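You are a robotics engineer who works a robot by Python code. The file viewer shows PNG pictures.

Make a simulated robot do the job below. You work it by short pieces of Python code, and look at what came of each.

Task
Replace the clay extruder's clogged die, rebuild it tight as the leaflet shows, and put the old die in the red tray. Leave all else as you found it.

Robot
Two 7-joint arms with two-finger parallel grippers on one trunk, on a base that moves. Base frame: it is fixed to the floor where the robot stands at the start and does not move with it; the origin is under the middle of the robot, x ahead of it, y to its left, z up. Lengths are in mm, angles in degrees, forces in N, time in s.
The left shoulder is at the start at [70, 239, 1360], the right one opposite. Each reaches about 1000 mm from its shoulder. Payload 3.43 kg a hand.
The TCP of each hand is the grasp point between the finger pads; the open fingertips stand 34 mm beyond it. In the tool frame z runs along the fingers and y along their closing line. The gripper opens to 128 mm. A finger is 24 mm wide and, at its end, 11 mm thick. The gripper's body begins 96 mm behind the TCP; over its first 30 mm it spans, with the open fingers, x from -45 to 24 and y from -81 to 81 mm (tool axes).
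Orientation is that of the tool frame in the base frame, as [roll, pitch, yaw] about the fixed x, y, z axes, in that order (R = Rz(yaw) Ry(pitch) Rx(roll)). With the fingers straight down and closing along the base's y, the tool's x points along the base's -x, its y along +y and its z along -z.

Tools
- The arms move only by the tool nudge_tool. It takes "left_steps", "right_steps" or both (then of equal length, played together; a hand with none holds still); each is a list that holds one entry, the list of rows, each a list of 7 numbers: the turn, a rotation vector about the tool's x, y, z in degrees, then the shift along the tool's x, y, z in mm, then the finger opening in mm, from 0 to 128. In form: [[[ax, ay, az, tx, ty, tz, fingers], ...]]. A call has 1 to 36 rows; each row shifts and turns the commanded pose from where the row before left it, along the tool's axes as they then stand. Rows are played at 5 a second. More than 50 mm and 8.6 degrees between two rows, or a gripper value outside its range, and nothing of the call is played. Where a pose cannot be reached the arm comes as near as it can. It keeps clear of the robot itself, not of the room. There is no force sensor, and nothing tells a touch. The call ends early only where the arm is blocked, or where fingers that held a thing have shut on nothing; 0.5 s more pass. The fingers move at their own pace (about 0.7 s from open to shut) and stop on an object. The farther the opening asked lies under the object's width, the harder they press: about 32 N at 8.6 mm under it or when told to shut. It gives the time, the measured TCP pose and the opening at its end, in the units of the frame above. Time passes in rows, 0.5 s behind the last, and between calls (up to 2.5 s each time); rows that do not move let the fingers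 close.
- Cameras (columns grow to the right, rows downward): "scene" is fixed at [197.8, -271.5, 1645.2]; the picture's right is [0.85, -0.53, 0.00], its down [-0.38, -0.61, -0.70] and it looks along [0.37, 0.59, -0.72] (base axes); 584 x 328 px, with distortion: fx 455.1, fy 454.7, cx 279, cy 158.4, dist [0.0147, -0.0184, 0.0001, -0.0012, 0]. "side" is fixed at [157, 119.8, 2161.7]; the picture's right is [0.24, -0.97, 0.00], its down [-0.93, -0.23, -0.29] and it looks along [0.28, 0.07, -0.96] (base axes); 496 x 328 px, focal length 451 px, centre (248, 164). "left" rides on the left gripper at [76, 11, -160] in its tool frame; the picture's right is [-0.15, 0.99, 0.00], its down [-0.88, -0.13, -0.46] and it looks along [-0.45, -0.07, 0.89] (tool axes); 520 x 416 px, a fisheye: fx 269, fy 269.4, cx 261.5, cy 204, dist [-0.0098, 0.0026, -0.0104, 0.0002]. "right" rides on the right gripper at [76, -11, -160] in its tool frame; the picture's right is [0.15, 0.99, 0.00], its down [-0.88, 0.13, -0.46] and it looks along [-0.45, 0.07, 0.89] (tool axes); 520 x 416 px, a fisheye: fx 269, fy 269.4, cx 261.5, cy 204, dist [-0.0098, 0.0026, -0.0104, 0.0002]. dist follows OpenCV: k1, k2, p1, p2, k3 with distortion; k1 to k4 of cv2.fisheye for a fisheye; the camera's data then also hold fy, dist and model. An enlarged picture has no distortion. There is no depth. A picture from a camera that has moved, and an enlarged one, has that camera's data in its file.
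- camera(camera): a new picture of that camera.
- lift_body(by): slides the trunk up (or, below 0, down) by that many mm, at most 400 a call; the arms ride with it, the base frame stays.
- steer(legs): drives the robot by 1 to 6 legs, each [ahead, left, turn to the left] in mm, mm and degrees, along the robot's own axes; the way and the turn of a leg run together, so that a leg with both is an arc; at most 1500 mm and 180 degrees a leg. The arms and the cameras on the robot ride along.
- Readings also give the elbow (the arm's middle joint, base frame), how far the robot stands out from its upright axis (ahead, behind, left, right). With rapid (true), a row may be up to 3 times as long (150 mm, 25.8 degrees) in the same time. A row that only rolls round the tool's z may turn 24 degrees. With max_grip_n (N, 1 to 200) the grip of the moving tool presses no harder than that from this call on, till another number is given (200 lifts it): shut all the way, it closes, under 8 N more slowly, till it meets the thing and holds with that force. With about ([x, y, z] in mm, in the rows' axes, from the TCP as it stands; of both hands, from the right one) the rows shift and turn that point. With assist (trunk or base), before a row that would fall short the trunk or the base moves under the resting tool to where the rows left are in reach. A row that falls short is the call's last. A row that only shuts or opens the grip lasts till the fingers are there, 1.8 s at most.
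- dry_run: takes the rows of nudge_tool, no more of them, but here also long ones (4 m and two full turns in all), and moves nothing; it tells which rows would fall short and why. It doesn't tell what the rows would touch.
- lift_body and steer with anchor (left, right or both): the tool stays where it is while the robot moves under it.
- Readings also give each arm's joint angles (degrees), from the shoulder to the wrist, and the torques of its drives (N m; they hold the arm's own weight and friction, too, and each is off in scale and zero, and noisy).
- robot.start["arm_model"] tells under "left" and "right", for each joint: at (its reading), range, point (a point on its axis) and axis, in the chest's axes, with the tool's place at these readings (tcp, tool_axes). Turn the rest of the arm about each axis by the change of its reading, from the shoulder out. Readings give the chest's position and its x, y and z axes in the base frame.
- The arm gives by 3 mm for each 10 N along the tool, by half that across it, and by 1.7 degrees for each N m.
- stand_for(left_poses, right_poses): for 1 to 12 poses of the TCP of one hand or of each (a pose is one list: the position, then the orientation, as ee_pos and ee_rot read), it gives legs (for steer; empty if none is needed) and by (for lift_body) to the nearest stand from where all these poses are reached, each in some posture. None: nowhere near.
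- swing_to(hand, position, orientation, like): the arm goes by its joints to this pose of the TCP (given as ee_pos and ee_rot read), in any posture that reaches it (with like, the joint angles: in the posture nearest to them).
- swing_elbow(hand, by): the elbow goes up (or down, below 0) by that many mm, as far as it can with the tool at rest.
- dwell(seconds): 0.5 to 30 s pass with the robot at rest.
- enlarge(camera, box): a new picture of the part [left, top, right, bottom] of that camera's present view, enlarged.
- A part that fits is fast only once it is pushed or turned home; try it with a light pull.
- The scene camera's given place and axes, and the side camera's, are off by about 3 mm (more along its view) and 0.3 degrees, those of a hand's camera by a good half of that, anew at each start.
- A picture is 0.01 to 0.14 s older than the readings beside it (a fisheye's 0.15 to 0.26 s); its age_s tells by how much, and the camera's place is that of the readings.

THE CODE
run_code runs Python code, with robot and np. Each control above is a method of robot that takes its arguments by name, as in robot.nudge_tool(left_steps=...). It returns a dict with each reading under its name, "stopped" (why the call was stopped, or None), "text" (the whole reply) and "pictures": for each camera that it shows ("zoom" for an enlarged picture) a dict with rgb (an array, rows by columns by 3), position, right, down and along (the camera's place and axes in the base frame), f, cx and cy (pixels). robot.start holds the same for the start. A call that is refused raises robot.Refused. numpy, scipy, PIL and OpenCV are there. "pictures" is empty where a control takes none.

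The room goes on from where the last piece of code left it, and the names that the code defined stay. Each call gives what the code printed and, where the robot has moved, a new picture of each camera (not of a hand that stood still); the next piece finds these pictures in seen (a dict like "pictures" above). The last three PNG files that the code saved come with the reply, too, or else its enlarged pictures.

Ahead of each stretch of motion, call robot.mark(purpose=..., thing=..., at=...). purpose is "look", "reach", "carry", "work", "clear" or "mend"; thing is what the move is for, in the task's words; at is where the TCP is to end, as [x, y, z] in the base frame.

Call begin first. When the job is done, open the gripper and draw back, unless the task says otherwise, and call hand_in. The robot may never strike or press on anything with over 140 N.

Request:
begin()

```text
The code runs in /workdir/runs/start0.
t: 0.0
left_ee_pos: [530.1, 417.0, 1082.5]
left_ee_rot: [-179.9, 0.0, -180.0]
left_opening: 127.9
left_joint angles: [66.7, 66.6, -66.2, 111.8, -97.7, 95.3, -137.1]
left_joint torques: [17.42, 6.65, 9.34, 0.91, 0.07, -0.02, 0.1]
left_elbow: [258.4, 621.2, 1295.8]
right_ee_pos: [512.7, -96.9, 1133.8]
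right_ee_rot: [180.0, -0.1, -180.0]
right_opening: 128.2
right_joint angles: [131.4, 11.1, -144.3, 117.3, 121.3, -39.3, 70.5]
right_joint torques: [21.37, 1.93, 6.56, -6.14, 0.03, -0.01, 0.08]
right_elbow: [403.6, -307.1, 1622.7]
trunk travel left (down, up): [-840.0, 100.0]
robot x, y, heading: [0.1, 1.6, 0.2]
stands out: [584.0, 299.0, 704.0, 376.0]
chest position: [4.9, 2.3, 1360.1]
chest axes: [[1.0, 0.0, -0.0037], [0.0, 1.0, -0.0015], [0.0037, 0.0015, 1.0]]
at 0 s; pictures: scene, right, left, side
```

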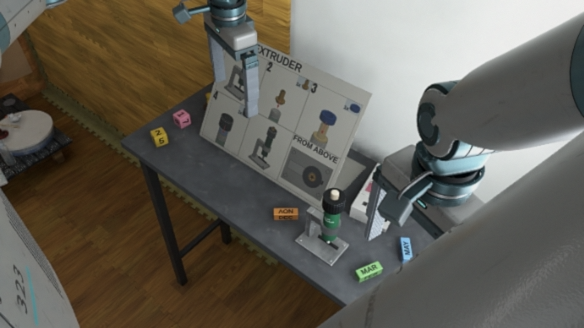

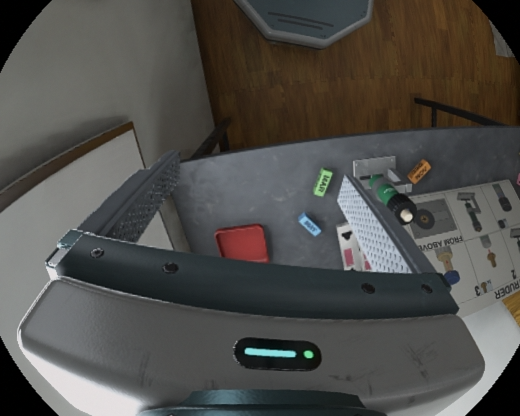

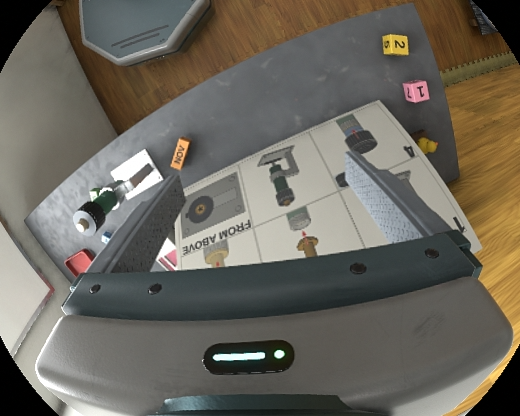

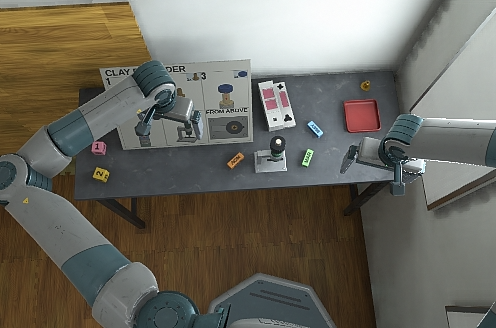

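```python
from PIL import Image
import cv2, os
def sv(p,name):
    Image.fromarray(p['rgb']).save(name)
def z(cam,box,name=None):
    r=robot.enlarge(camera=cam,box=box); p=r['pictures']['zoom']
    if name: sv(p,name)
    return p
a=z('scene',[190,30,390,210],'a.png')
b=z('scene',[280,170,380,270],'b.png')
c=z('side',[240,70,330,180],'c.png')
print(a['rgb'].shape,{k:v for k,v in a.items() if k!='rgb'})
print(robot.start.keys())
print(robot.start['arm_model'])
```

```text
(327, 584, 3) {'position': array([ 197.8, -271.5, 1645.2]), 'right': array([ 0.8466, -0.5323,  0.    ]), 'down': array([-0.3806, -0.6054, -0.699 ]), 'along': array([ 0.372 ,  0.5917, -0.7151]), 'f': 827.7, 'cx': 271.8, 'cy': 233.3, 'age_s': 0.051}
dict_keys(['stopped', 'text', 't', 'left_ee_pos', 'left_ee_rot', 'left_opening', 'left_joint angles', 'left_joint torques', 'left_elbow', 'right_ee_pos', 'right_ee_rot', 'right_opening', 'right_joint angles', 'right_joint torques', 'right_elbow', 'trunk travel left (down, up)', 'robot x, y, heading', 'stands out', 'chest position', 'chest axes', 'pictures', 'arm_model'])
{'left': {'at': [66.67, 66.64, -66.18, 111.82, -97.7, 95.29, -137.06], 'range': [[-66.0, 170.0], [-23.0, 147.0], [-147.0, 147.0], [2.0, 144.0], [-164.0, 164.0], [-115.0, 115.0], [-172.0, 172.0]], 'point': [[64.9, 161.3, 0.8], [64.9, 237.4, 1.0], [111.8, 355.4, -18.9], [251.5, 619.0, -63.8], [352.4, 569.3, -57.7], [519.2, 414.1, -35.8], [519.5, 414.2, -90.8]], 'axis': [[0.0, -1.0, -0.0015], [0.3925, -0.0014, 0.9197], [-0.3647, -0.9183, 0.1543], [-0.0182, -0.1586, -0.9872], [-0.7287, 0.6781, -0.0956], [0.6809, 0.7324, 0.0055], [-0.0063, -0.0017, 1.0]], 'slides': [False, False, False, False, False, False, False], 'tcp': [520.7, 414.5, -271.8], 'tool_axes': [[-1.0, -0.0004, -0.0063], [-0.0004, 1.0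, 0.0017], [0.0063, 0.0017, -1.0]]}, 'right': {'at': [131.4, 11.06, -144.27, 117.33, 121.27, -39.27, 70.49], 'range': [[-66.0, 170.0], [-23.0, 147.0], [-147.0, 147.0], [2.0, 144.0], [-164.0, 164.0], [-115.0, 115.0], [-172.0, 172.0]], 'point': [[64.9, -165.3, 0.4], [64.9, -241.5, 0.2], [159.2, -266.2, 84.0], [399.6, -305.3, 262.0], [453.5, -237.8, 189.8], [503.1, -100.9, 13.2], [503.4, -100.7, -41.8]], 'axis': [[0.0, -1.0, -0.0015], [0.6641, 0.0011, -0.7477], [0.7338, -0.1927, 0.6515], [-0.2714, 0.7959, 0.5412], [0.2164, 0.5983, -0.7715], [0.9425, -0.3342, 0.0051], [0.0063, 0.0023, -1.0]], 'slides': [False, False, False, False, False, False, False], 'tcp': [504.5, -100.3, -222.8], 'tool_axes': [[-1.0, 0.0003, -0.0063], [0.0002, 1.0, 0.0023], [0.0063, 0.0023, -1.0]]}}
at 0 s; pictures: a.png, b.png, c.png
```

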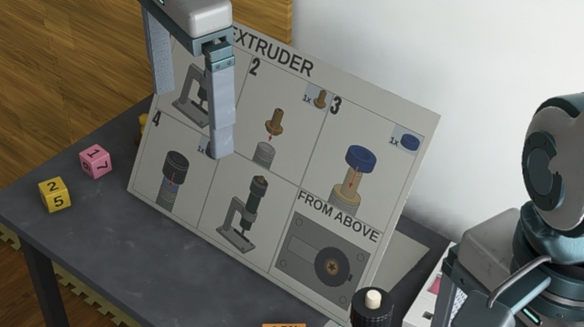

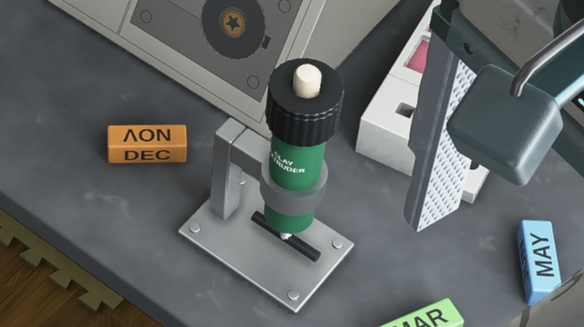

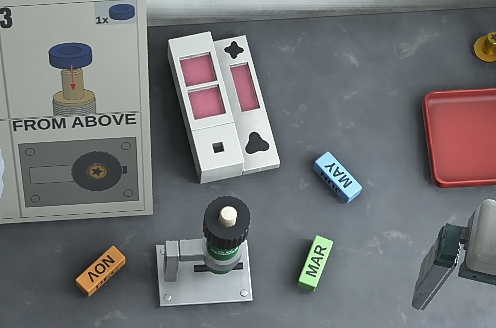

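```python
a=z('scene',[255,55,365,150],'a.png')
b=z('scene',[200,95,300,190],'b.png')
c=z('side',[330,60,410,140],'c.png')
```

```text
at 0 s; pictures: a.png, b.png, c.png
```

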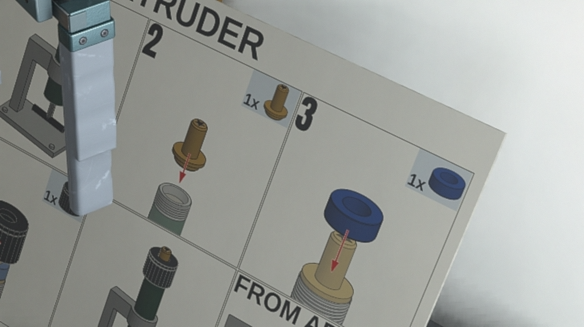

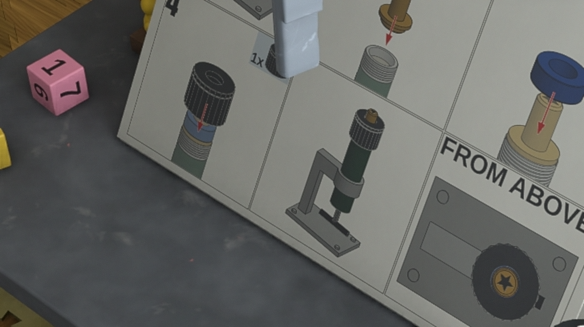

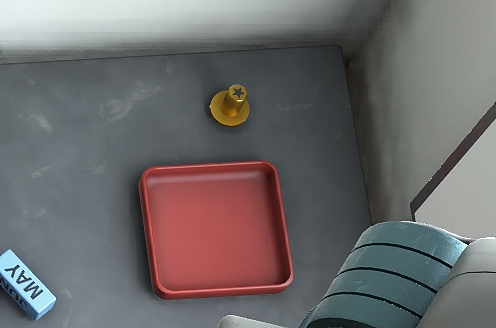

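```python
a=z('left',[240,90,480,270],'a.png')
b=z('side',[90,50,260,160],'b.png')
c=z('scene',[205,45,285,125],'c.png')
```

```text
at 0 s; pictures: a.png, b.png, c.png
```

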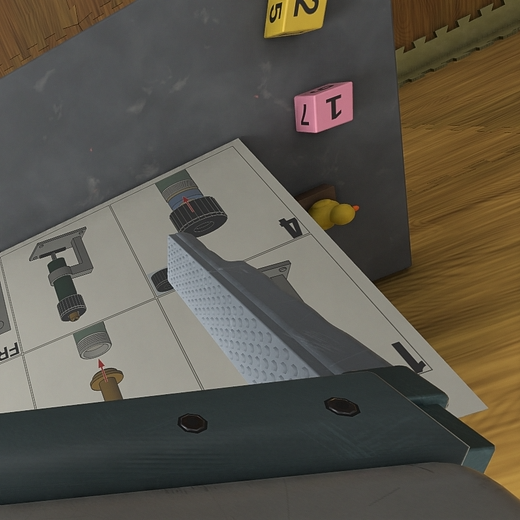

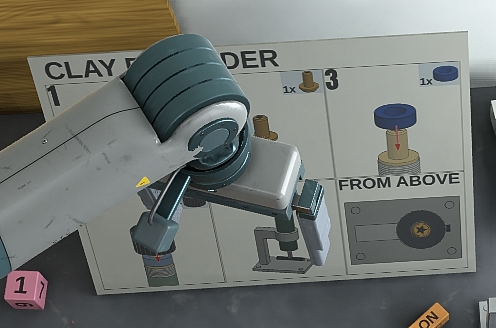

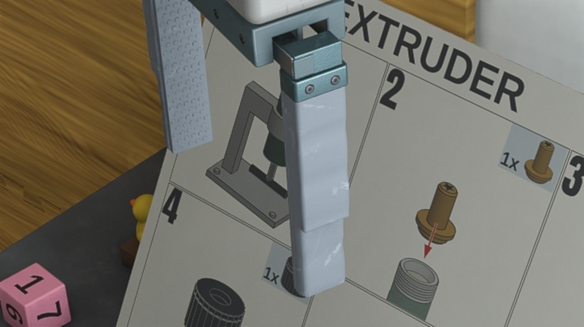

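```python
ea=z('scene',[300,180,365,240],'a.png')
eb=z('side',[246,130,306,180],'b.png')
ec=z('right',[340,145,440,235],'c.png')
for p in (ea,eb,ec): print(p['rgb'].shape,{k:v for k,v in p.items() if k!='rgb'})
```

```text
(327, 584, 3) {'position': array([ 197.8, -271.5, 1645.2]), 'right': array([ 0.8466, -0.5323,  0.    ]), 'down': array([-0.3806, -0.6054, -0.699 ]), 'along': array([ 0.372 ,  0.5917, -0.7151]), 'f': 2480.9, 'cx': 0.1, 'cy': -117.9, 'age_s': 0.051}
(328, 496, 3) {'position': array([ 157. ,  119.8, 2161.7]), 'right': array([ 0.2418, -0.9703,  0.    ]), 'down': array([-0.9282, -0.2313, -0.2915]), 'along': array([ 0.2829,  0.0705, -0.9566]), 'f': 2955.8, 'cx': 64.3, 'cy': 223.0, 'age_s': 0.035}
(520, 520, 3) {'position': array([ 437.1, -109. , 1292.2]), 'right': array([-1.469e-01,  9.892e-01, -3.000e-04]), 'down': array([0.8811, 0.131 , 0.4545]), 'along': array([ 0.4496,  0.0665, -0.8908]), 'f': 1033.4, 'cx': -311.3, 'cy': 326.1, 'age_s': 0.176}
at 0 s; pictures: a.png, b.png, c.png
```

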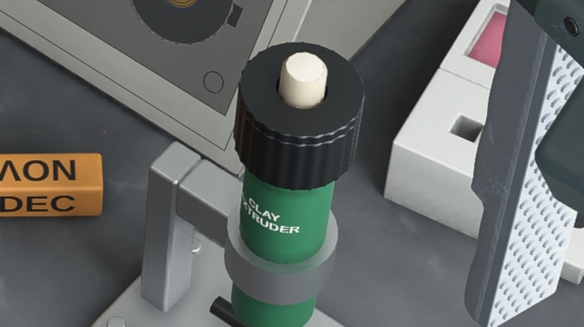

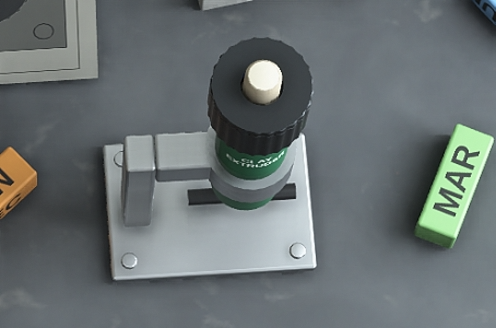

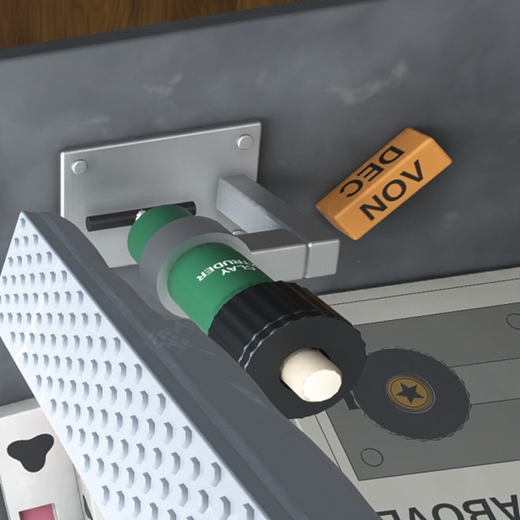

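```python
from scipy.spatial.transform import Rotation as Rot
from scipy.optimize import least_squares
np.set_printoptions(precision=2,suppress=True)
def ray(p,u,v):
    d=p['along']+p['right']*(u-p['cx'])/p['f']+p['down']*(v-p['cy'])/p['f']
    return np.array(p['position'],float), d/np.linalg.norm(d)
def tri(*obs):
    A=np.zeros((3,3));b=np.zeros(3);L=[]
    for p,u,v in obs:
        o,d=ray(p,u,v);M=np.eye(3)-np.outer(d,d);A+=M;b+=M@o;L.append((o,M))
    x=np.linalg.solve(A,b)
    return x,[round(float(np.linalg.norm(M@(x-o))),1) for o,M in L]
def onz(p,u,v,zz):
    o,d=ray(p,u,v); return o+d*(zz-o[2])/d[2]
def proj(p,X):
    X=np.atleast_2d(X)-p['position']
    zc=X@p['along']
    return np.stack([p['cx']+p['f']*(X@p['right'])/zc,p['cy']+p['f']*(X@p['down'])/zc],-1)
print('plug top',tri((ea,304,67),(eb,263,75),(ec,322,385)))
print('cap top',tri((ea,302,90),(eb,262,83),(ec,308,368)))
print('bolt near right',tri((eb,298,249),(ec,79,167)))
print('bolt near left',tri((eb,129,260),(ec,245,143)))
print('corner near right',tri((eb,316,266),(ec,61,152)))
print('corner near left',tri((eb,112,279),(ec,263,123)))
ed=z('left',[60,135,170,245],'a.png')
ee=z('scene',[290,215,355,275],'b.png')
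ef=z('side',[345,70,385,100],'c.png')
```

```text
plug top (array([588.08, 142.45, 977.86]), [4.6, 3.4, 3.5])
cap top (array([587.68, 142.14, 967.05]), [3.9, 4.0, 3.2])
bolt near right (array([572.68, 107.88, 797.03]), [2.3, 2.3])
bolt near left (array([548.41, 185.49, 796.2 ]), [1.8, 1.8])
corner near right (array([567.1 ,  97.54, 794.87]), [2.3, 2.3])
corner near left (array([537.72, 191.22, 794.67]), [1.7, 1.7])
at 0 s; pictures: a.png, b.png, c.png
```

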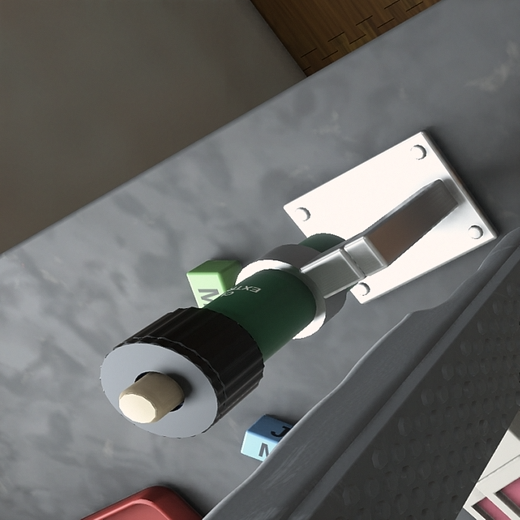

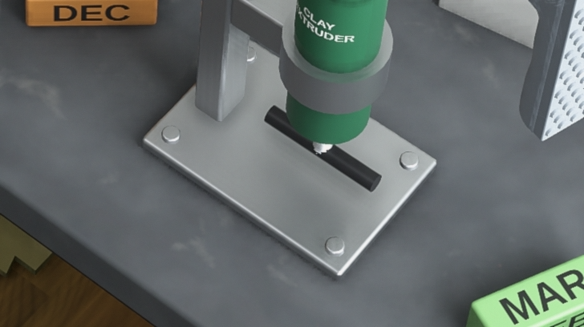

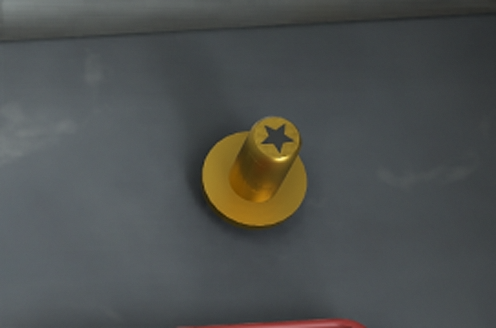

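```python
pts={
'plug':[('scene',ea,304,67),('side',eb,263,75),('right',ec,322,385),('left',ed,137,408)],
'cap':[('scene',ea,302,90),('side',eb,262,84),('right',ec,305,366),('left',ed,159,390)],
'bNR':[('scene',ee,335,244),('side',eb,298,249),('right',ec,79,167),('left',ed,302,215)],
'bNL':[('scene',ee,170,133),('side',eb,129,260),('right',ec,245,143),('left',ed,419,153)],
'bFR':[('scene',ee,408,159),('left',ed,361,290)],
'cNR':[('scene',ee,339,274),('side',eb,316,266),('right',ec,61,152),('left',ed,284,207)],
'cNL':[('scene',ee,143,139),('side',eb,112,279),('right',ec,263,123),('left',ed,423,131)],
}
cams=['scene','side','right','left']
def adj(p,x):
    R=Rot.from_rotvec(np.radians(x[3:])).as_matrix()
    q=dict(p);q['position']=p['position']+x[:3]
    for k in('right','down','along'):q[k]=R@p[k]
    return q
def ba(pts):
    names=list(pts)
    X0=np.concatenate([np.zeros(24)]+[tri(*[o[1:] for o in pts[n]])[0] for n in names])
    def res(X):
        r=[]
        for i,c in enumerate(cams):
            s=1 if i<2 else 0.55
            r+=list(X[6*i:6*i+3]/(3*s))+list(X[6*i+3:6*i+6]/(0.3*s))
        for j,n in enumerate(names):
            P=X[24+3*j:27+3*j]
            for c,p,u,v in pts[n]:
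                i=cams.index(c);q=adj(p,X[6*i:6*i+6])
                r+=list((proj(q,P)[0]-[u,v])/1.0)
        return np.array(r)
    s=least_squares(res,X0)
    C=np.linalg.inv(s.jac.T@s.jac)
    for j,n in enumerate(names):print(n,s.x[24+3*j:27+3*j],np.sqrt(np.diag(C))[24+3*j:27+3*j])
    print(s.x[:24].reshape(4,6),s.cost)
    return {c:s.x[6*i:6*i+6] for i,c in enumerate(cams)}
cal=ba(pts)
S=lambda p:adj(p,cal['side'])
print('die flange',onz(S(ef),255,178,797),'top',onz(S(ef),275,137,830),onz(S(ef),275,137,840))
print('flange dia',np.linalg.norm(onz(S(ef),202,178,797)-onz(S(ef),308,178,797)),'stem',np.linalg.norm(onz(S(ef),250,139,835)-onz(S(ef),301,139,835)))
print('cap dia',np.linalg.norm(onz(S(eb),211,84,967)-onz(S(eb),313,84,967)))
```

```text
plug [589.59 144.56 970.42] [1.53 1.54 1.97]
cap [589.34 144.41 958.09] [1.55 1.54 2.03]
bNR [573.35 112.18 787.19] [1.73 1.63 2.91]
bNL [548.43 190.66 786.54] [1.68 1.63 2.92]
bFR [622.29 127.91 788.02] [1.87 1.67 2.96]
cNR [567.96 101.9  784.1 ] [1.72 1.63 2.92]
cNL [537.84 196.09 784.47] [1.66 1.62 2.93]
[[-1.82 -2.04 -1.43 -0.15  0.02 -0.25]
 [-1.79 -0.05 -1.41  0.19  0.1  -0.05]
 [ 0.57  0.36  0.52 -0.07  0.    0.09]
 [ 0.52  0.27  0.33 -0.02  0.12  0.02]] 9.524781498752715
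die flange [912.88 -90.95 797.  ] top [909.3  -89.37 830.  ] [903.63 -87.8  840.  ]
flange dia 32.28246747394308 stem 15.137015288664262
cap dia 43.63605742749382
at 0 s; pictures: none, as the robot has not moved
```

```python
def topmap(p,zz,x0,x1,y0,y1,s=1.0,grid=50):
    ys=np.arange(y1,y0,-1/s);xs=np.arange(x1,x0,-1/s)
    Y,X=np.meshgrid(ys,xs)
    uv=proj(p,np.stack([X.ravel(),Y.ravel(),np.full(X.size,zz)],-1)).reshape(*X.shape,2).astype(np.float32)
    im=cv2.remap(p['rgb'],uv[...,0],uv[...,1],cv2.INTER_CUBIC)
    for x in range(int(np.ceil(x0/grid)*grid),int(x1),grid):
        v=int((x1-x)*s);cv2.line(im,(0,v),(im.shape[1],v),(255,255,0),1);cv2.putText(im,str(x),(2,v-2),0,0.4,(255,0,0),1)
    for y in range(int(np.ceil(y0/grid)*grid),int(y1),grid):
        u=int((y1-y)*s);cv2.line(im,(u,0),(u,im.shape[0]),(255,255,0),1);cv2.putText(im,str(y),(u+2,12),0,0.4,(255,0,0),1)
    return im
t0=S(z('side',[190,55,420,205]))
Image.fromarray(topmap(t0,779,450,1050,-300,450,1.5)).save('a.png')
lf=z('scene',[295,90,345,150],'b.png')
lf2=z('scene',[262,80,302,130],'c.png')
```

```text
at 0 s; pictures: a.png, b.png, c.png
```

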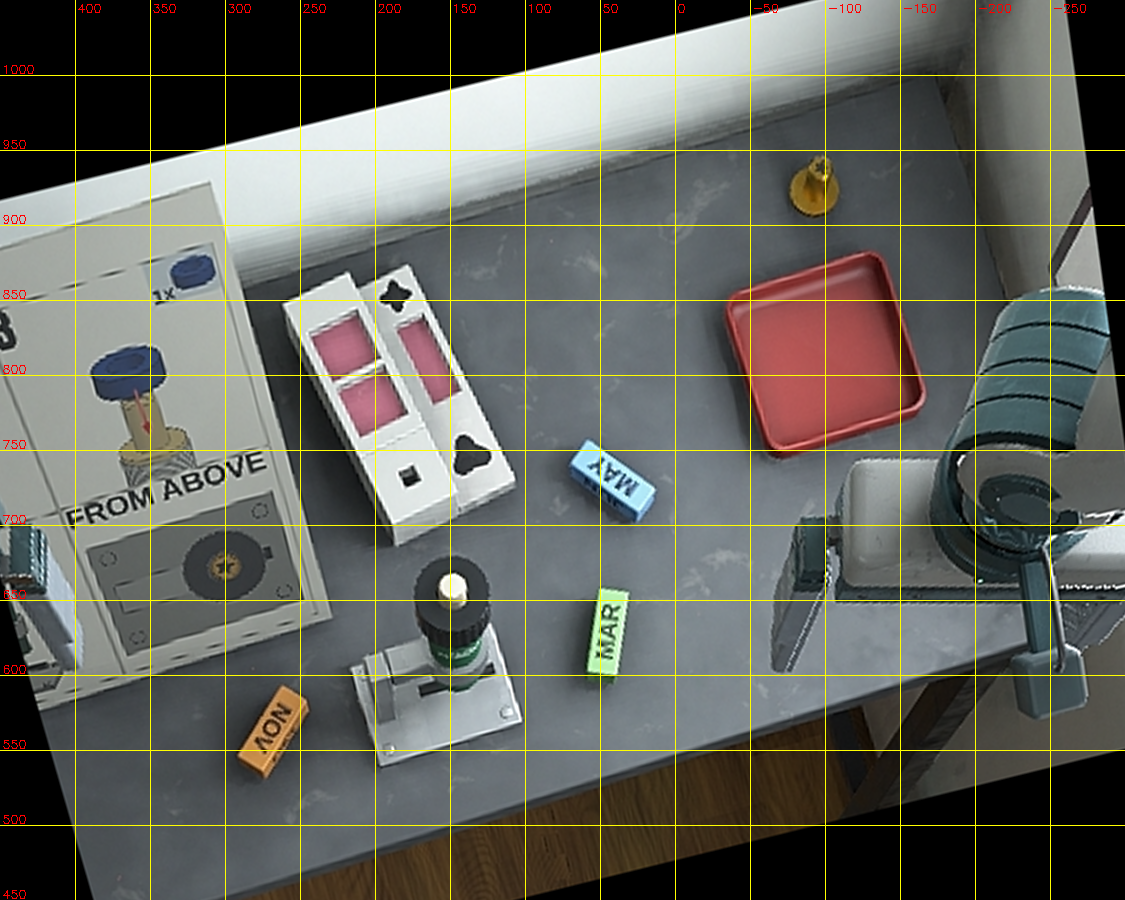

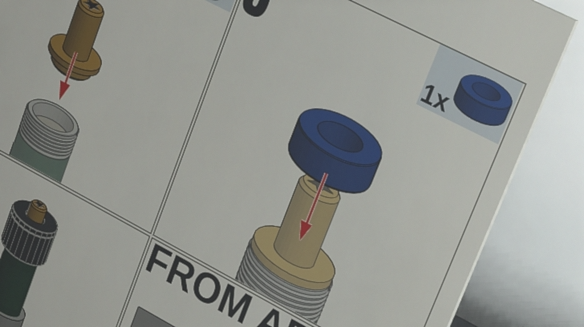

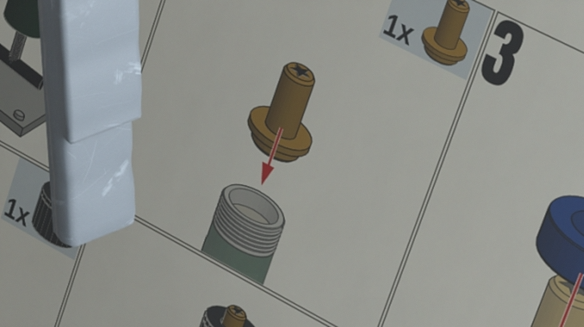

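```python
w1=S(z('side',[300,0,496,130],'a.png'))
w2=S(z('side',[200,140,496,328],'b.png'))
w3=z('right',[100,0,380,280],'c.png')
```

```text
at 0 s; pictures: a.png, b.png, c.png
```

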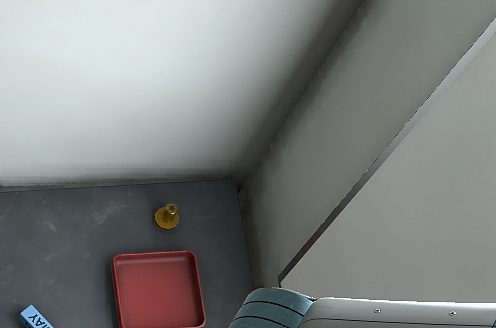

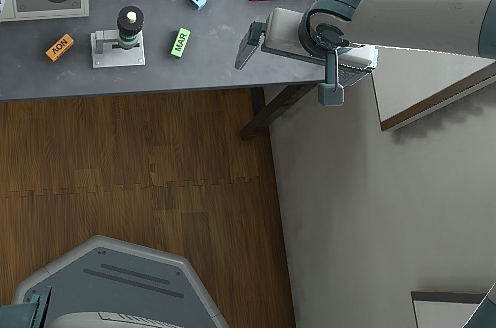

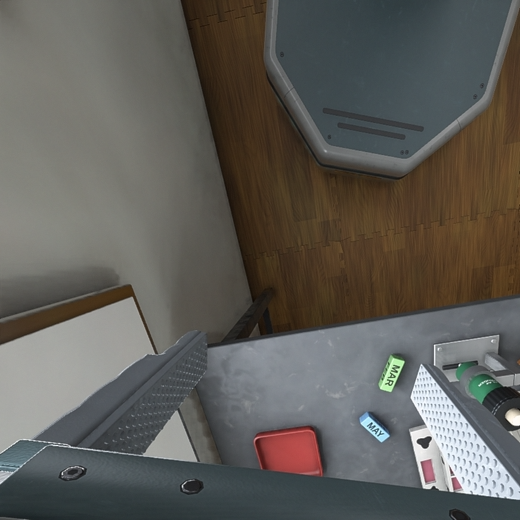

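```python
print('wall floor',onz(w2,270,135,0),onz(w2,296,327,0), onz(w3,182,2,0),onz(w3,250,290,0))
print('table back corner',onz(w1,235,178,779),'back edge',onz(w1,0,191,779),'right edge',onz(w1,255,288,779))
print('front edge',onz(w2,0,100,779),onz(w2,310,83,779))
print('base',[tri((w2,97,236),(w3,408,170))],tri((w2,186,258),(w3,325,158)))
print('leg foot',onz(w2,243,135,0),onz(w3,270,290,0))
print('board corner',tri((w2,381,130),(w3,132,284)))
print('board corner2',[onz(w1,279,284,zz) for zz in (800,850,900,950)])
print('corner line',[ (onz(w1,240,187,zz),) for zz in (700,740,779)], onz(w1,366,0,1200),onz(w1,300,98,1000))
```

```text
wall floor [ 681.92 -306.25    0.  ] [ 182.18 -463.08    0.  ] [ -49.45 -536.94    0.  ] [ 668.41 -309.39    0.  ]
table back corner [1003.43 -172.9   779.  ] back edge [908.3  131.68 779.  ] right edge [ 849.86 -222.59  779.  ]
front edge [435.98 350.27 779.  ] [ 608.22 -208.94  779.  ]
base [(array([268.59, 112.5 , 257.75]), [1.3, 1.3])] (array([ 272.59, -105.48,  260.09]), [3.5, 3.5])
leg foot [ 663.17 -230.5     0.  ] [ 657.56 -236.37    0.  ]
board corner (array([ 533.32, -329.95,  838.74]), [0.2, 0.2])
board corner2 [array([ 852.28, -246.67,  800.  ]), array([ 826.66, -233.2 ,  850.  ]), array([ 801.04, -219.74,  900.  ]), array([ 775.42, -206.27,  950.  ])]
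corner line [(array([1039.42, -198.72,  700.  ]),), (array([1015.2 , -189.99,  740.  ]),), (array([ 991.59, -181.49,  779.  ]),)] [ 971.15 -179.93 1200.  ] [ 988.8  -183.76 1000.  ]
at 0 s; pictures: none, as the robot has not moved
```

```python
def circ(c,r,n=72,R=None):
    t=np.linspace(0,2*np.pi,n+1);P=np.stack([r*np.cos(t),r*np.sin(t),0*t],-1)
    if R is not None:P=P@R.T
    return np.array(c,float)+P
def over(p,curves,s=1):
    im=cv2.resize(p['rgb'],None,fx=s,fy=s,interpolation=cv2.INTER_CUBIC).copy()
    cols=[(255,0,0),(0,255,255),(255,255,0),(255,0,255),(0,255,0)]
    for i,c in enumerate(curves):
        uv=((proj(p,c)+0.5)*s-0.5)
        cv2.polylines(im,[(uv*16).astype(np.int32)],False,cols[i%5],1,cv2.LINE_AA,4)
    return im
AX=np.array([589.4,144.4])
cs=[circ([*AX,958],21.8),circ([*AX,928],22.5),circ([*AX,868],22.5),circ([*AX,970.4],7.5)]
Image.fromarray(over(adj(ea,cal['scene']),cs,2)).save('a.png')
Image.fromarray(over(adj(ed,cal['left']),cs,2)).save('b.png')
print('post top',tri((adj(ea,cal['scene']),176,160),(S(eb),140,153),(adj(ec,cal['right']),322,259)))
def Rtool(yaw,tilt=0):
    # yaw 0: tool x along -X. tilt>0: fingers point away (towards -tool x)
    return Rot.from_euler('z',yaw,degrees=True).as_matrix()@Rot.from_euler('y',-tilt,degrees=True).as_matrix()@np.diag([-1.,1,-1])
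def eul(R):return Rot.from_matrix(R).as_euler('xyz',degrees=True)
def Rof(e):return Rot.from_euler('xyz',e,degrees=True).as_matrix()
print(Rtool(0,20))
def pose(p,R):return [float(v) for v in list(p)+list(eul(R))]
for t in (0,15,25,35):
    r=robot.stand_for(left_poses=[pose([*AX,950],Rtool(0)),pose([*AX,1030],Rtool(0))],right_poses=[pose([905,-96,830],Rtool(17,t)),pose([*AX,985],Rtool(17,t)),pose([815,-100,830],Rtool(17,t))])
    print(t,r['text'])
```

```text
post top (array([574.38, 192.96, 874.5 ]), [0.4, 0.3, 0.3])
[[-0.94  0.    0.34]
 [ 0.    1.    0.  ]
 [-0.34  0.   -0.94]]
0 legs: [[300.0, 150.0, 0.0]]
by: 0.0
15 legs: [[225.0, 75.0, 0.0]]
by: -100.0
25 legs: [[225.0, 0.0, 0.0]]
by: 0.0
35 legs: [[150.0, 0.0, 0.0]]
by: -100.0
at 0 s; pictures: scene, side, a.png, b.png
```

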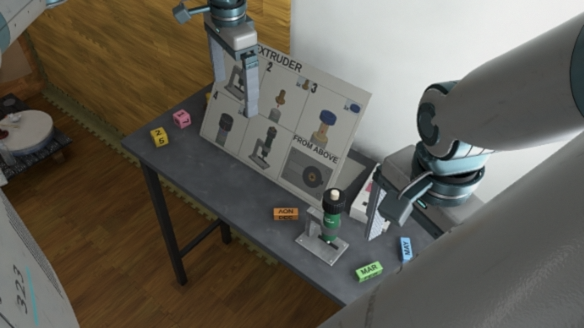

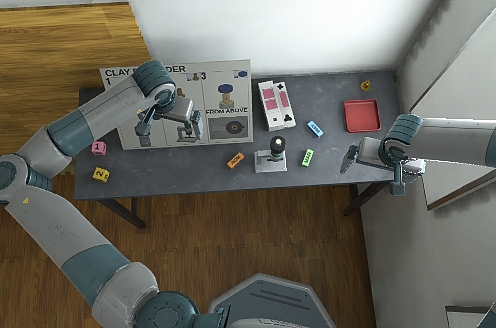

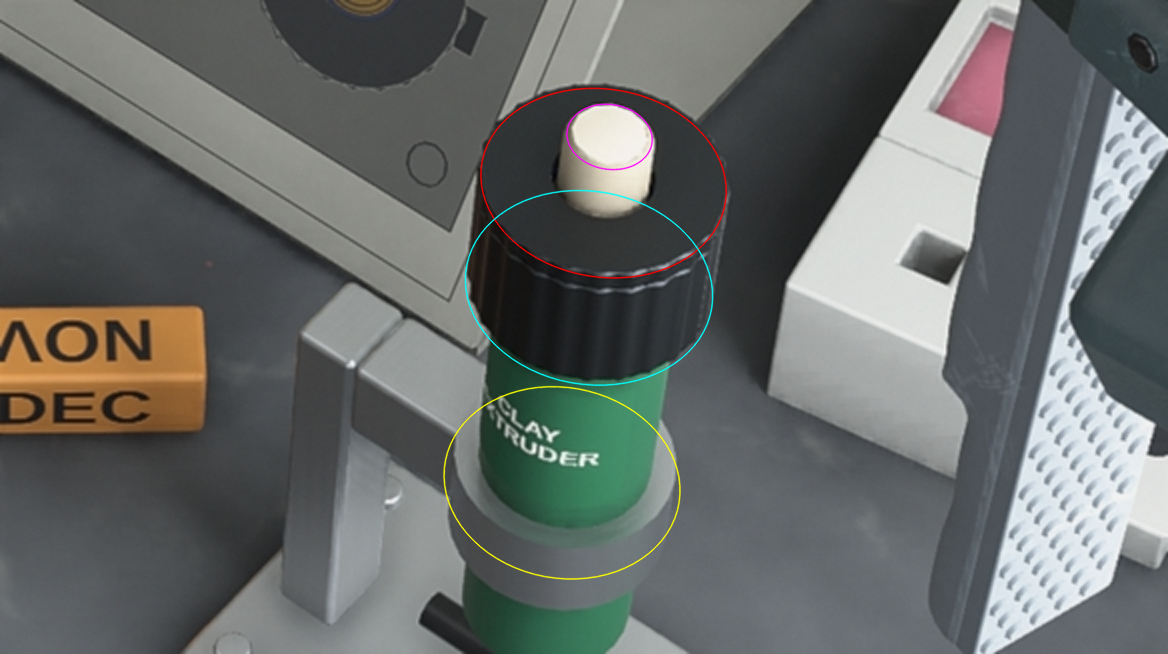

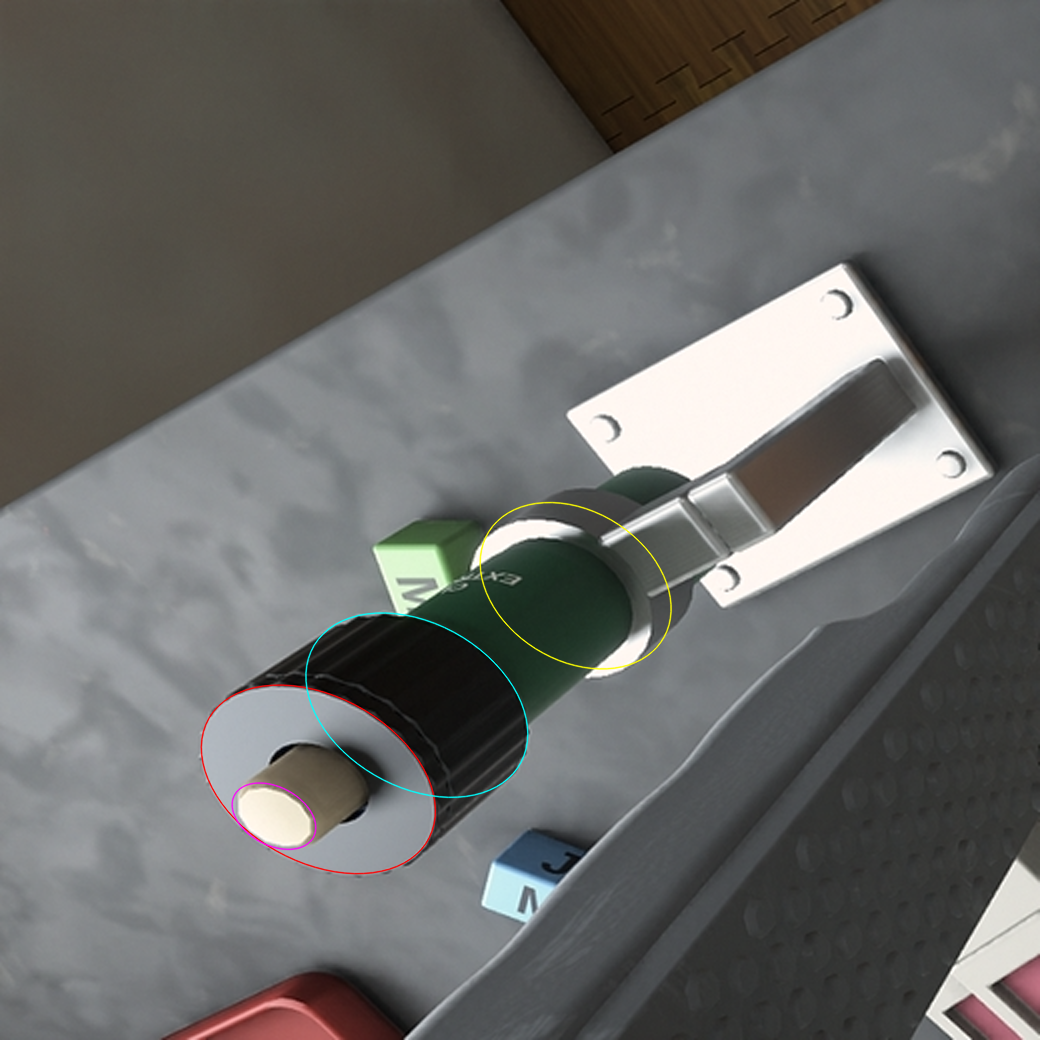

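```python
from scipy.spatial.transform import Slerp
from scipy.interpolate import PchipInterpolator
st=robot.start; last=st
cmd={h:dict(p=np.array(st[h+'_ee_pos'],float),R=Rof(st[h+'_ee_rot']),g=128.) for h in('left','right')}
def path(h,wps,v=35.,w=7.,n=None,blend=25.,start=None,ease=True):
    """wps: list of (p,R,g); returns list of (p,R,g) along a corner-rounded, eased path"""
    c=start or cmd[h]
    P=[c['p']];Rs=[c['R']];G=[c['g']]
    for p,R,g in wps:
        P.append(np.array(p,float));Rs.append(Rs[-1] if R is None else R);G.append(G[-1] if g is None else g)
    P=np.array(P);rr=Rot.from_matrix(np.array(Rs))
    d=np.linalg.norm(np.diff(P,axis=0),axis=1);a=np.degrees((rr[:-1].inv()*rr[1:]).magnitude())
    T=np.r_[0,np.cumsum(np.maximum(np.maximum(d/v,a/w),1e-3))]
    if n is None:n=max(1,int(np.ceil(T[-1]))+(2 if ease else 0))
    sp=np.ones(n)
    if ease and n>=4: sp[0]=sp[-1]=.35;sp[1]=sp[-2]=.75
    elif ease and n==3: sp[0]=sp[-1]=.6
    ts=np.minimum(np.cumsum(sp)/sp.sum()*T[-1],T[-1]);sl=Slerp(T,rr)
    lin=lambda t:np.array([np.interp(t,T,P[:,k]) for k in range(3)])
    out=[]
    for t in ts:
        p=lin(t)
        for i in range(1,len(P)-1):
            b=min(blend/v,(T[i]-T[i-1])/2,(T[i+1]-T[i])/2)
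            if b>0 and abs(t-T[i])<b:
                s=(t-T[i]+b)/(2*b);p=(1-s)**2*lin(T[i]-b)+2*s*(1-s)*P[i]+s*s*lin(T[i]+b)
        out.append((p,sl(t).as_matrix(),float(np.interp(t,T,G))))
    return out
def rows(h,seq):
    p,R=cmd[h]['p'],cmd[h]['R'];o=[]
    for q,Q,g in seq:
        o.append([float(x) for x in list(np.degrees(Rot.from_matrix(R.T@Q).as_rotvec()))+list(R.T@(q-p))+[g]]);p,R=q,Q
    return o
def dry(**k):
    r=robot.dry_run(**{h+'_steps':[rows(h,s)] for h,s in k.items()});print(r['text']);return r
def rep(r,hs=('left','right')):
    for h in hs:
        e=np.array(r[h+'_ee_pos'])-cmd[h]['p'];er=np.degrees(Rot.from_matrix(Rof(r[h+'_ee_rot'])@cmd[h]['R'].T).as_rotvec())
        print(h,'t',r['t'],'pos',r[h+'_ee_pos'],'rot',r[h+'_ee_rot'],'err',e,er,'open',r[h+'_opening'],'\n   q',r[h+'_joint angles'],'tau',r[h+'_joint torques'],'elbow',r[h+'_elbow'],'uw',UW(r[h+'_elbow']))
    if r['stopped']:print('STOPPED',r['stopped'],r['text'])
def go(opts={},**k):
    global last
    r=robot.nudge_tool(**{h+'_steps':[rows(h,s)] for h,s in k.items()},**opts)
    for h,s in k.items():cmd[h]=dict(p=s[-1][0],R=s[-1][1],g=s[-1][2])
    last=r;rep(r,tuple(k));return r
def UW(p):return np.array([.954*p[0]+.299*p[1],-.299*p[0]+.954*p[1]])
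AM=st['arm_model']
def fk(h,q,r=None):
    r=r or last;m=AM[h];R=np.eye(3);t=np.zeros(3);pts=[];axs=[]
    for i in range(7):
        a=np.array(m['axis'][i]);p=np.array(m['point'][i]);pts.append(R@p+t);axs.append(R@a)
        Ri=Rot.from_rotvec(a/np.linalg.norm(a)*np.radians(q[i]-m['at'][i])).as_matrix()
        t=t+R@(p-Ri@p);R=R@Ri
    C=np.array(r['chest axes']).T;c=np.array(r['chest position'])
    return C@(R@np.array(m['tcp'])+t)+c,C@R@np.array(m['tool_axes']).T,np.array(pts)@C.T+c,np.array(axs)@C.T
def ik(h,p,R,q0,r=None):
    lo,hi=np.array(AM[h]['range']).T;q0=np.array(q0,float)
    def f(q):
        a,A,_,_=fk(h,q,r);return np.r_[a-p,300*Rot.from_matrix(A@R.T).as_rotvec(),0.03*(q-q0)]
    s=least_squares(f,np.clip(q0,lo+.1,hi-.1),bounds=(lo,hi));return s.x,np.linalg.norm(s.fun[:6])
def sim(h,seq,q=None,r=None,every=3):
    q=last[h+'_joint angles'] if q is None else q
    for i,(p,R,g) in enumerate(seq):
        q,e=ik(h,p,R,q,r)
        if i%every==0 or i==len(seq)-1:el=fk(h,q,r)[2][3];print(i,q.round(0),round(e,1),el.round(0),UW(el).round(0))
    return q
print(fk('left',st['left_joint angles'])[0])
s=path('left',[([*AX,1050],Rtool(0),70)]);sim('left',s);dry(left=s)
for t in (20,35,45):
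    R=Rtool(12,t);s=path('right',[(np.array([918,-92,803])-22*R[:,2],R,40)]);print(t);sim('right',s,every=5);dry(right=s)
```

```text
[ 524.8   416.16 1085.8 ]
0 [  67.   65.  -67.  111.  -98.   95. -136.] 0.0 [ 267.  615. 1290.] [438. 507.]
3 [  68.   55.  -68.  111. -101.   97. -127.] 0.0 [ 324.  574. 1269.] [481. 451.]
6 [  69.   44.  -70.  109. -103.   99. -119.] 0.0 [ 382.  514. 1251.] [518. 376.]
9 [  69.   33.  -72.  104. -105.  100. -114.] 0.0 [ 425.  448. 1238.] [540. 300.]
10 [  70.   32.  -72.  103. -106.  100. -113.] 0.0 [ 430.  439. 1237.] [541. 290.]
every row is in reach
20
0 [ 130.   11. -144.  115.  121.  -39.   69.] 0.0 [ 413. -300. 1611.] [ 305. -410.]
5 [ 114.    8. -147.   94.  115.  -36.   60.] 0.0 [ 471. -280. 1509.] [ 365. -408.]
10 [  93.    5. -142.   60.  116.  -39.   39.] 0.0 [ 499. -255. 1360.] [ 400. -393.]
15 [  70.   -6. -129.   10.  121.  -40.    4.] 49.6 [ 460. -172. 1194.] [ 388. -302.]
16 [  69.   -5. -129.   10.  121.  -39.    4.] 58.3 [ 459. -173. 1191.] [ 386. -302.]
right hand would fall short: row 14, 15, 16, 17 (row 14: the arm is stretched; short by 9.0 mm and 0.0 degrees; no clear posture reaches the last pose from here; it does with the base 100.0 mm ahead and 0.0 to the left and the trunk moved by -150.0; with assist the robot looks for a place from which the rows are in reach)
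35
0 [ 130.   11. -145.  115.  121.  -39.   70.] 0.0 [ 413. -299. 1612.] [ 304. -409.]
5 [ 115.    9. -147.   98.  101.  -33.   73.] 0.0 [ 469. -287. 1513.] [ 361. -414.]
10 [  96.    6. -147.   71.   92.  -26.   65.] 0.0 [ 498. -265. 1381.] [ 396. -402.]
15 [  66.   -5. -121.   10.  110.  -27.    7.] 14.2 [ 451. -175. 1174.] [ 378. -302.]
16 [  66.   -5. -121.   10.  110.  -25.    7.] 23.2 [ 450. -176. 1170.] [ 376. -303.]
right hand would fall short: row 16, 17 (row 16: the arm is stretched; short by 17.0 mm and 1.0 degrees; the last pose is in reach with the trunk moved by -100.0 mm; with assist the robot looks for a place from which the rows are in reach)
45
0 [ 130.   10. -145.  115.  120.  -39.   70.] 0.0 [ 412. -298. 1613.] [ 304. -408.]
5 [ 115.    9. -147.  101.   91.  -32.   82.] 0.0 [ 468. -291. 1514.] [ 359. -418.]
10 [  96.    7. -147.   77.   66.  -25.   90.] 0.0 [ 497. -276. 1381.] [ 392. -412.]
15 [  67.   -1. -128.   20.   91.  -14.   33.] 0.3 [ 454. -203. 1172.] [ 373. -329.]
16 [  63.   -4. -117.   10.   99.  -14.   12.] 7.3 [ 441. -179. 1152.] [ 367. -303.]
right hand would fall short: row 17 (row 17: the arm is stretched; short by 9.0 mm and 1.0 degrees; the last pose is in reach with the trunk moved by -150.0 mm; with assist the robot looks for a place from which the rows are in reach)
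at 0 s; pictures: scene, side
```

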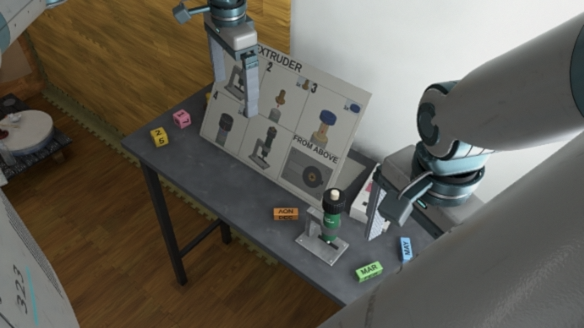

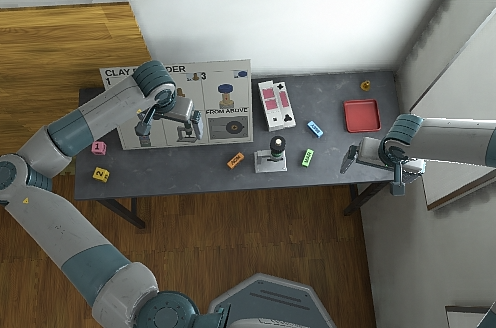

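```python
robot.mark(purpose='reach',thing='extruder cap',at=[589.4,144.4,950])
s=path('left',[([578,190,1050],Rtool(-40),76),([*AX,1018],Rtool(-48),70)],blend=40)
r=go(left=s)
def zat(cam,X,half=40,name=None,pic=None):
    p=pic or robot.camera(camera=cam)['pictures'][cam]
    d=np.array(X,float)-p['position'];c=np.array([d@p['right'],d@p['down'],d@p['along']])
    if cam in('left','right'):
        th=np.arctan2(np.hypot(c[0],c[1]),c[2]);uv=c[:2]/np.hypot(c[0],c[1])*th*p['f']
    else: uv=c[:2]/c[2]*p['f']
    u,v=uv+[p['cx'],p['cy']];H,W=p['rgb'].shape[:2]
    return z(cam,[int(max(0,u-half)),int(max(0,v-half)),int(min(W,u+half)),int(min(H,v+half))],name)
l1=zat('left',[*AX,945],55)
Image.fromarray(over(adj(l1,cal['left']),cs,2)).save('a.png')
```

```text
left t 3.6 pos [588.1, 144.1, 1018.7] rot [-179.8, 0.0, 132.3] err [-1.3 -0.3  0.7] [-0.13  0.15  0.3 ] open 70.9 
   q [68.7, 32.3, -75.7, 103.1, -107.0, 96.3, -160.2] tau [25.55, 1.47, 9.15, 2.69, 0.05, 0.08, 0.14] elbow [426.9, 441.6, 1227.6] uw [539.3  293.64]
at 4 s; pictures: scene, left, side, a.png
```

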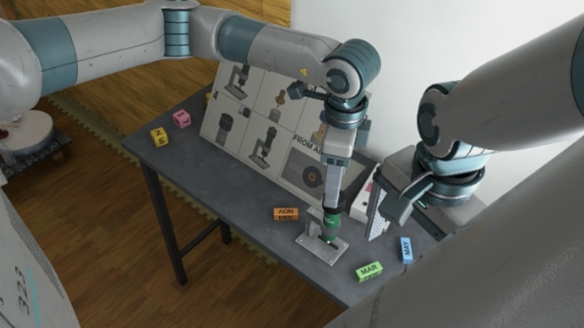

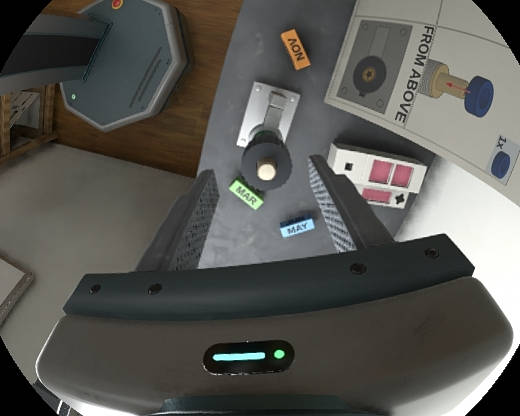

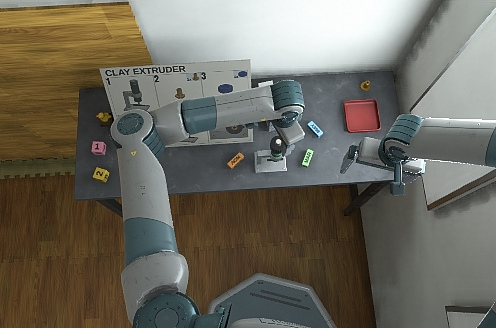

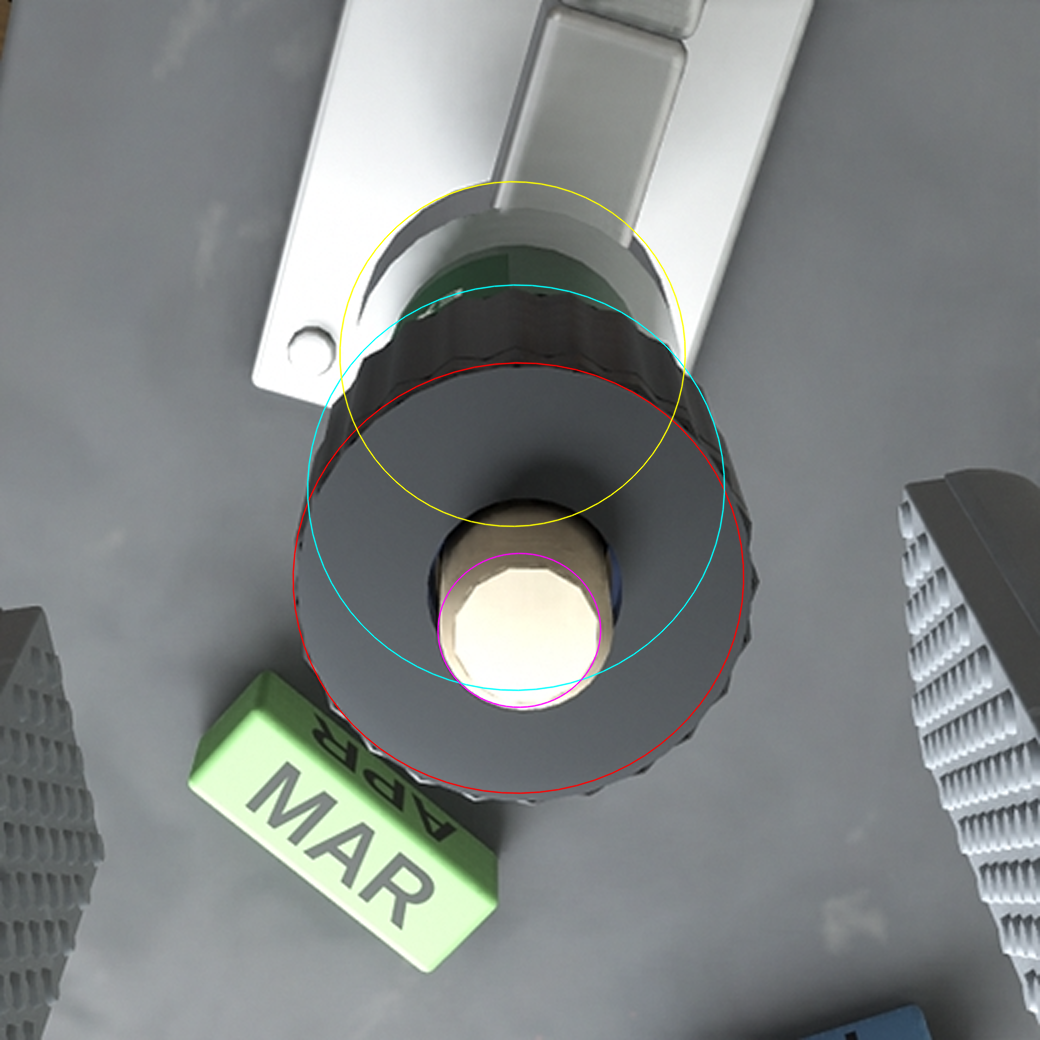

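```python
def intool(p,r,h):
    R=Rof(r[h+'_ee_rot']);t=np.array(r[h+'_ee_pos']);q=dict(p);q['position']=R.T@(p['position']-t)
    for k in('right','down','along'):q[k]=R.T@p[k]
    return q
lt=intool(l1,last,'left');print({k:lt[k] for k in('position','right','down','along')})
print('tips',onz(lt,20,303.5,34),onz(lt,452.5,241.5,34))
print('cap in tool',onz(lt,262.7,290.5,60.7),'base',onz(l1,262.7,290.5,958))
print(tri((l1,262.7,290.5),(ed,159,390),(ec,305,366)))
print(tri((l1,263.5,318),(ed,137,408),(ec,322,385)))
print(tri((l1,155.5,176),(ed,302,215),(ec,79,167)))
print(last['text'])
z('scene',[205,50,285,150],'a.png');zat('right',[*AX,970],50,'b.png');zat('left',np.array(last['left_ee_pos'])+[0,0,-10],100,'c.png')
```

```text
{'position': array([  75.41,    8.84, -160.13]), 'right': array([-0.15,  0.99,  0.  ]), 'down': array([-0.88, -0.13, -0.45]), 'along': array([-0.45, -0.07,  0.89])}
tips [ 12.66 -38.49  34.  ] [12.72 35.33 34.  ]
cap in tool [-0.27  2.04 60.7 ] base [589.63 145.13 958.  ]
(array([589.2 , 144.62, 957.69]), [0.7, 0.4, 0.4])
(array([589.81, 144.19, 970.14]), [0.4, 0.3, 0.2])
(array([573.33, 111.46, 787.04]), [0.8, 0.6, 0.5])
t: 3.6
left_ee_pos: [588.1, 144.1, 1018.7]
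left_ee_rot: [-179.8, 0.0, 132.3]
left_opening: 70.9
left_joint angles: [68.7, 32.3, -75.7, 103.1, -107.0, 96.3, -160.2]
left_joint torques: [25.55, 1.47, 9.15, 2.69, 0.05, 0.08, 0.14]
left_elbow: [426.9, 441.6, 1227.6]
right_ee_pos: [512.8, -97.1, 1133.4]
right_ee_rot: [-179.9, -0.1, -180.0]
right_opening: 128.2
right_joint angles: [131.4, 10.9, -144.2, 117.3, 121.3, -39.3, 70.6]
right_joint torques: [21.22, 3.72, 5.97, -5.79, 0.12, -0.06, 0.05]
right_elbow: [405.2, -303.7, 1620.4]
left joints allow a turn about the tool's z of: [10.0, -340.0]
trunk travel left (down, up): [-840.0, 100.0]
robot x, y, heading: [0.1, 1.6, 0.2]
stands out: [652.0, 299.0, 518.0, 376.0]
chest position: [5.6, 0.3, 1359.5]
chest axes: [[1.0, 0.0, -0.0043], [0.0, 1.0, -0.0005], [0.0043, 0.0005, 1.0]]
at 4 s; pictures: a.png, b.png, c.png
```

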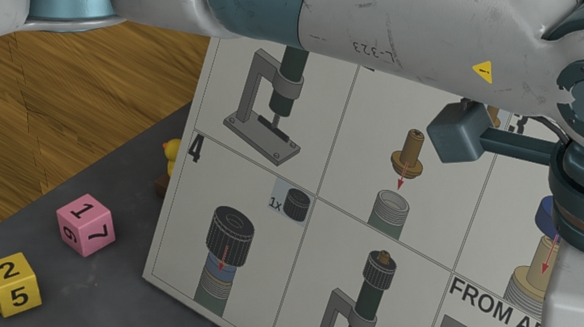

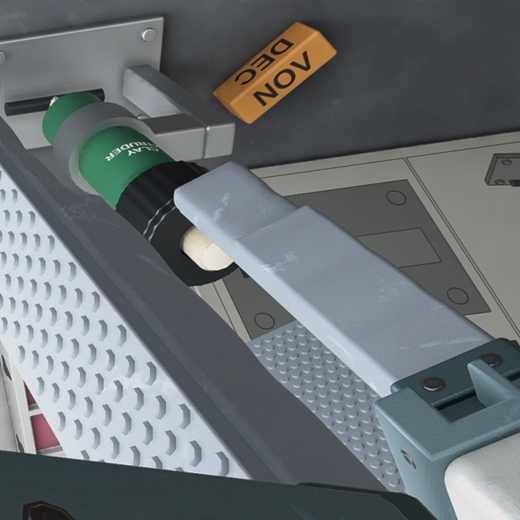

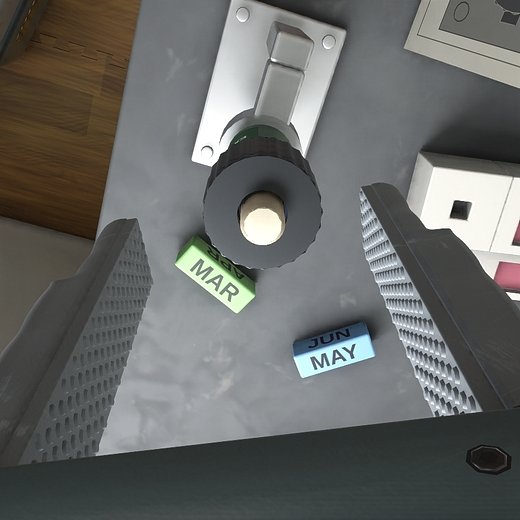

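```python
R=cmd['left']['R'];p=cmd['left']['p']+R@np.array([-0.7,3.2,0]);p[2]=945
r=go(left=path('left',[(p,None,60)],v=25))
l2=z('left',[180,130,350,300],'a.png')
l2t=intool(l2,last,'left');print({k:l2t[k] for k in('position','right','down','along')})
zat('scene',[*AX,945],28,'b.png');zat('right',[*AX,945],40,'c.png')
```

```text
left t 5.1 pos [588.7, 145.3, 946.6] rot [179.8, 0.0, 132.1] err [-3.55 -0.72  1.6 ] [ 0.13 -0.15  0.1 ] open 59.8 
   q [63.8, 31.7, -79.0, 99.1, -112.8, 90.1, -162.6] tau [24.3, 2.28, 8.87, 3.31, -0.02, -0.1, 0.14] elbow [414.0, 438.4, 1196.7] uw [526.04 294.45]
{'position': array([  76.16,   11.29, -159.86]), 'right': array([-0.15,  0.99, -0.  ]), 'down': array([-0.88, -0.13, -0.46]), 'along': array([-0.45, -0.07,  0.89])}
at 5 s; pictures: scene, left, side, a.png, b.png, c.png
```

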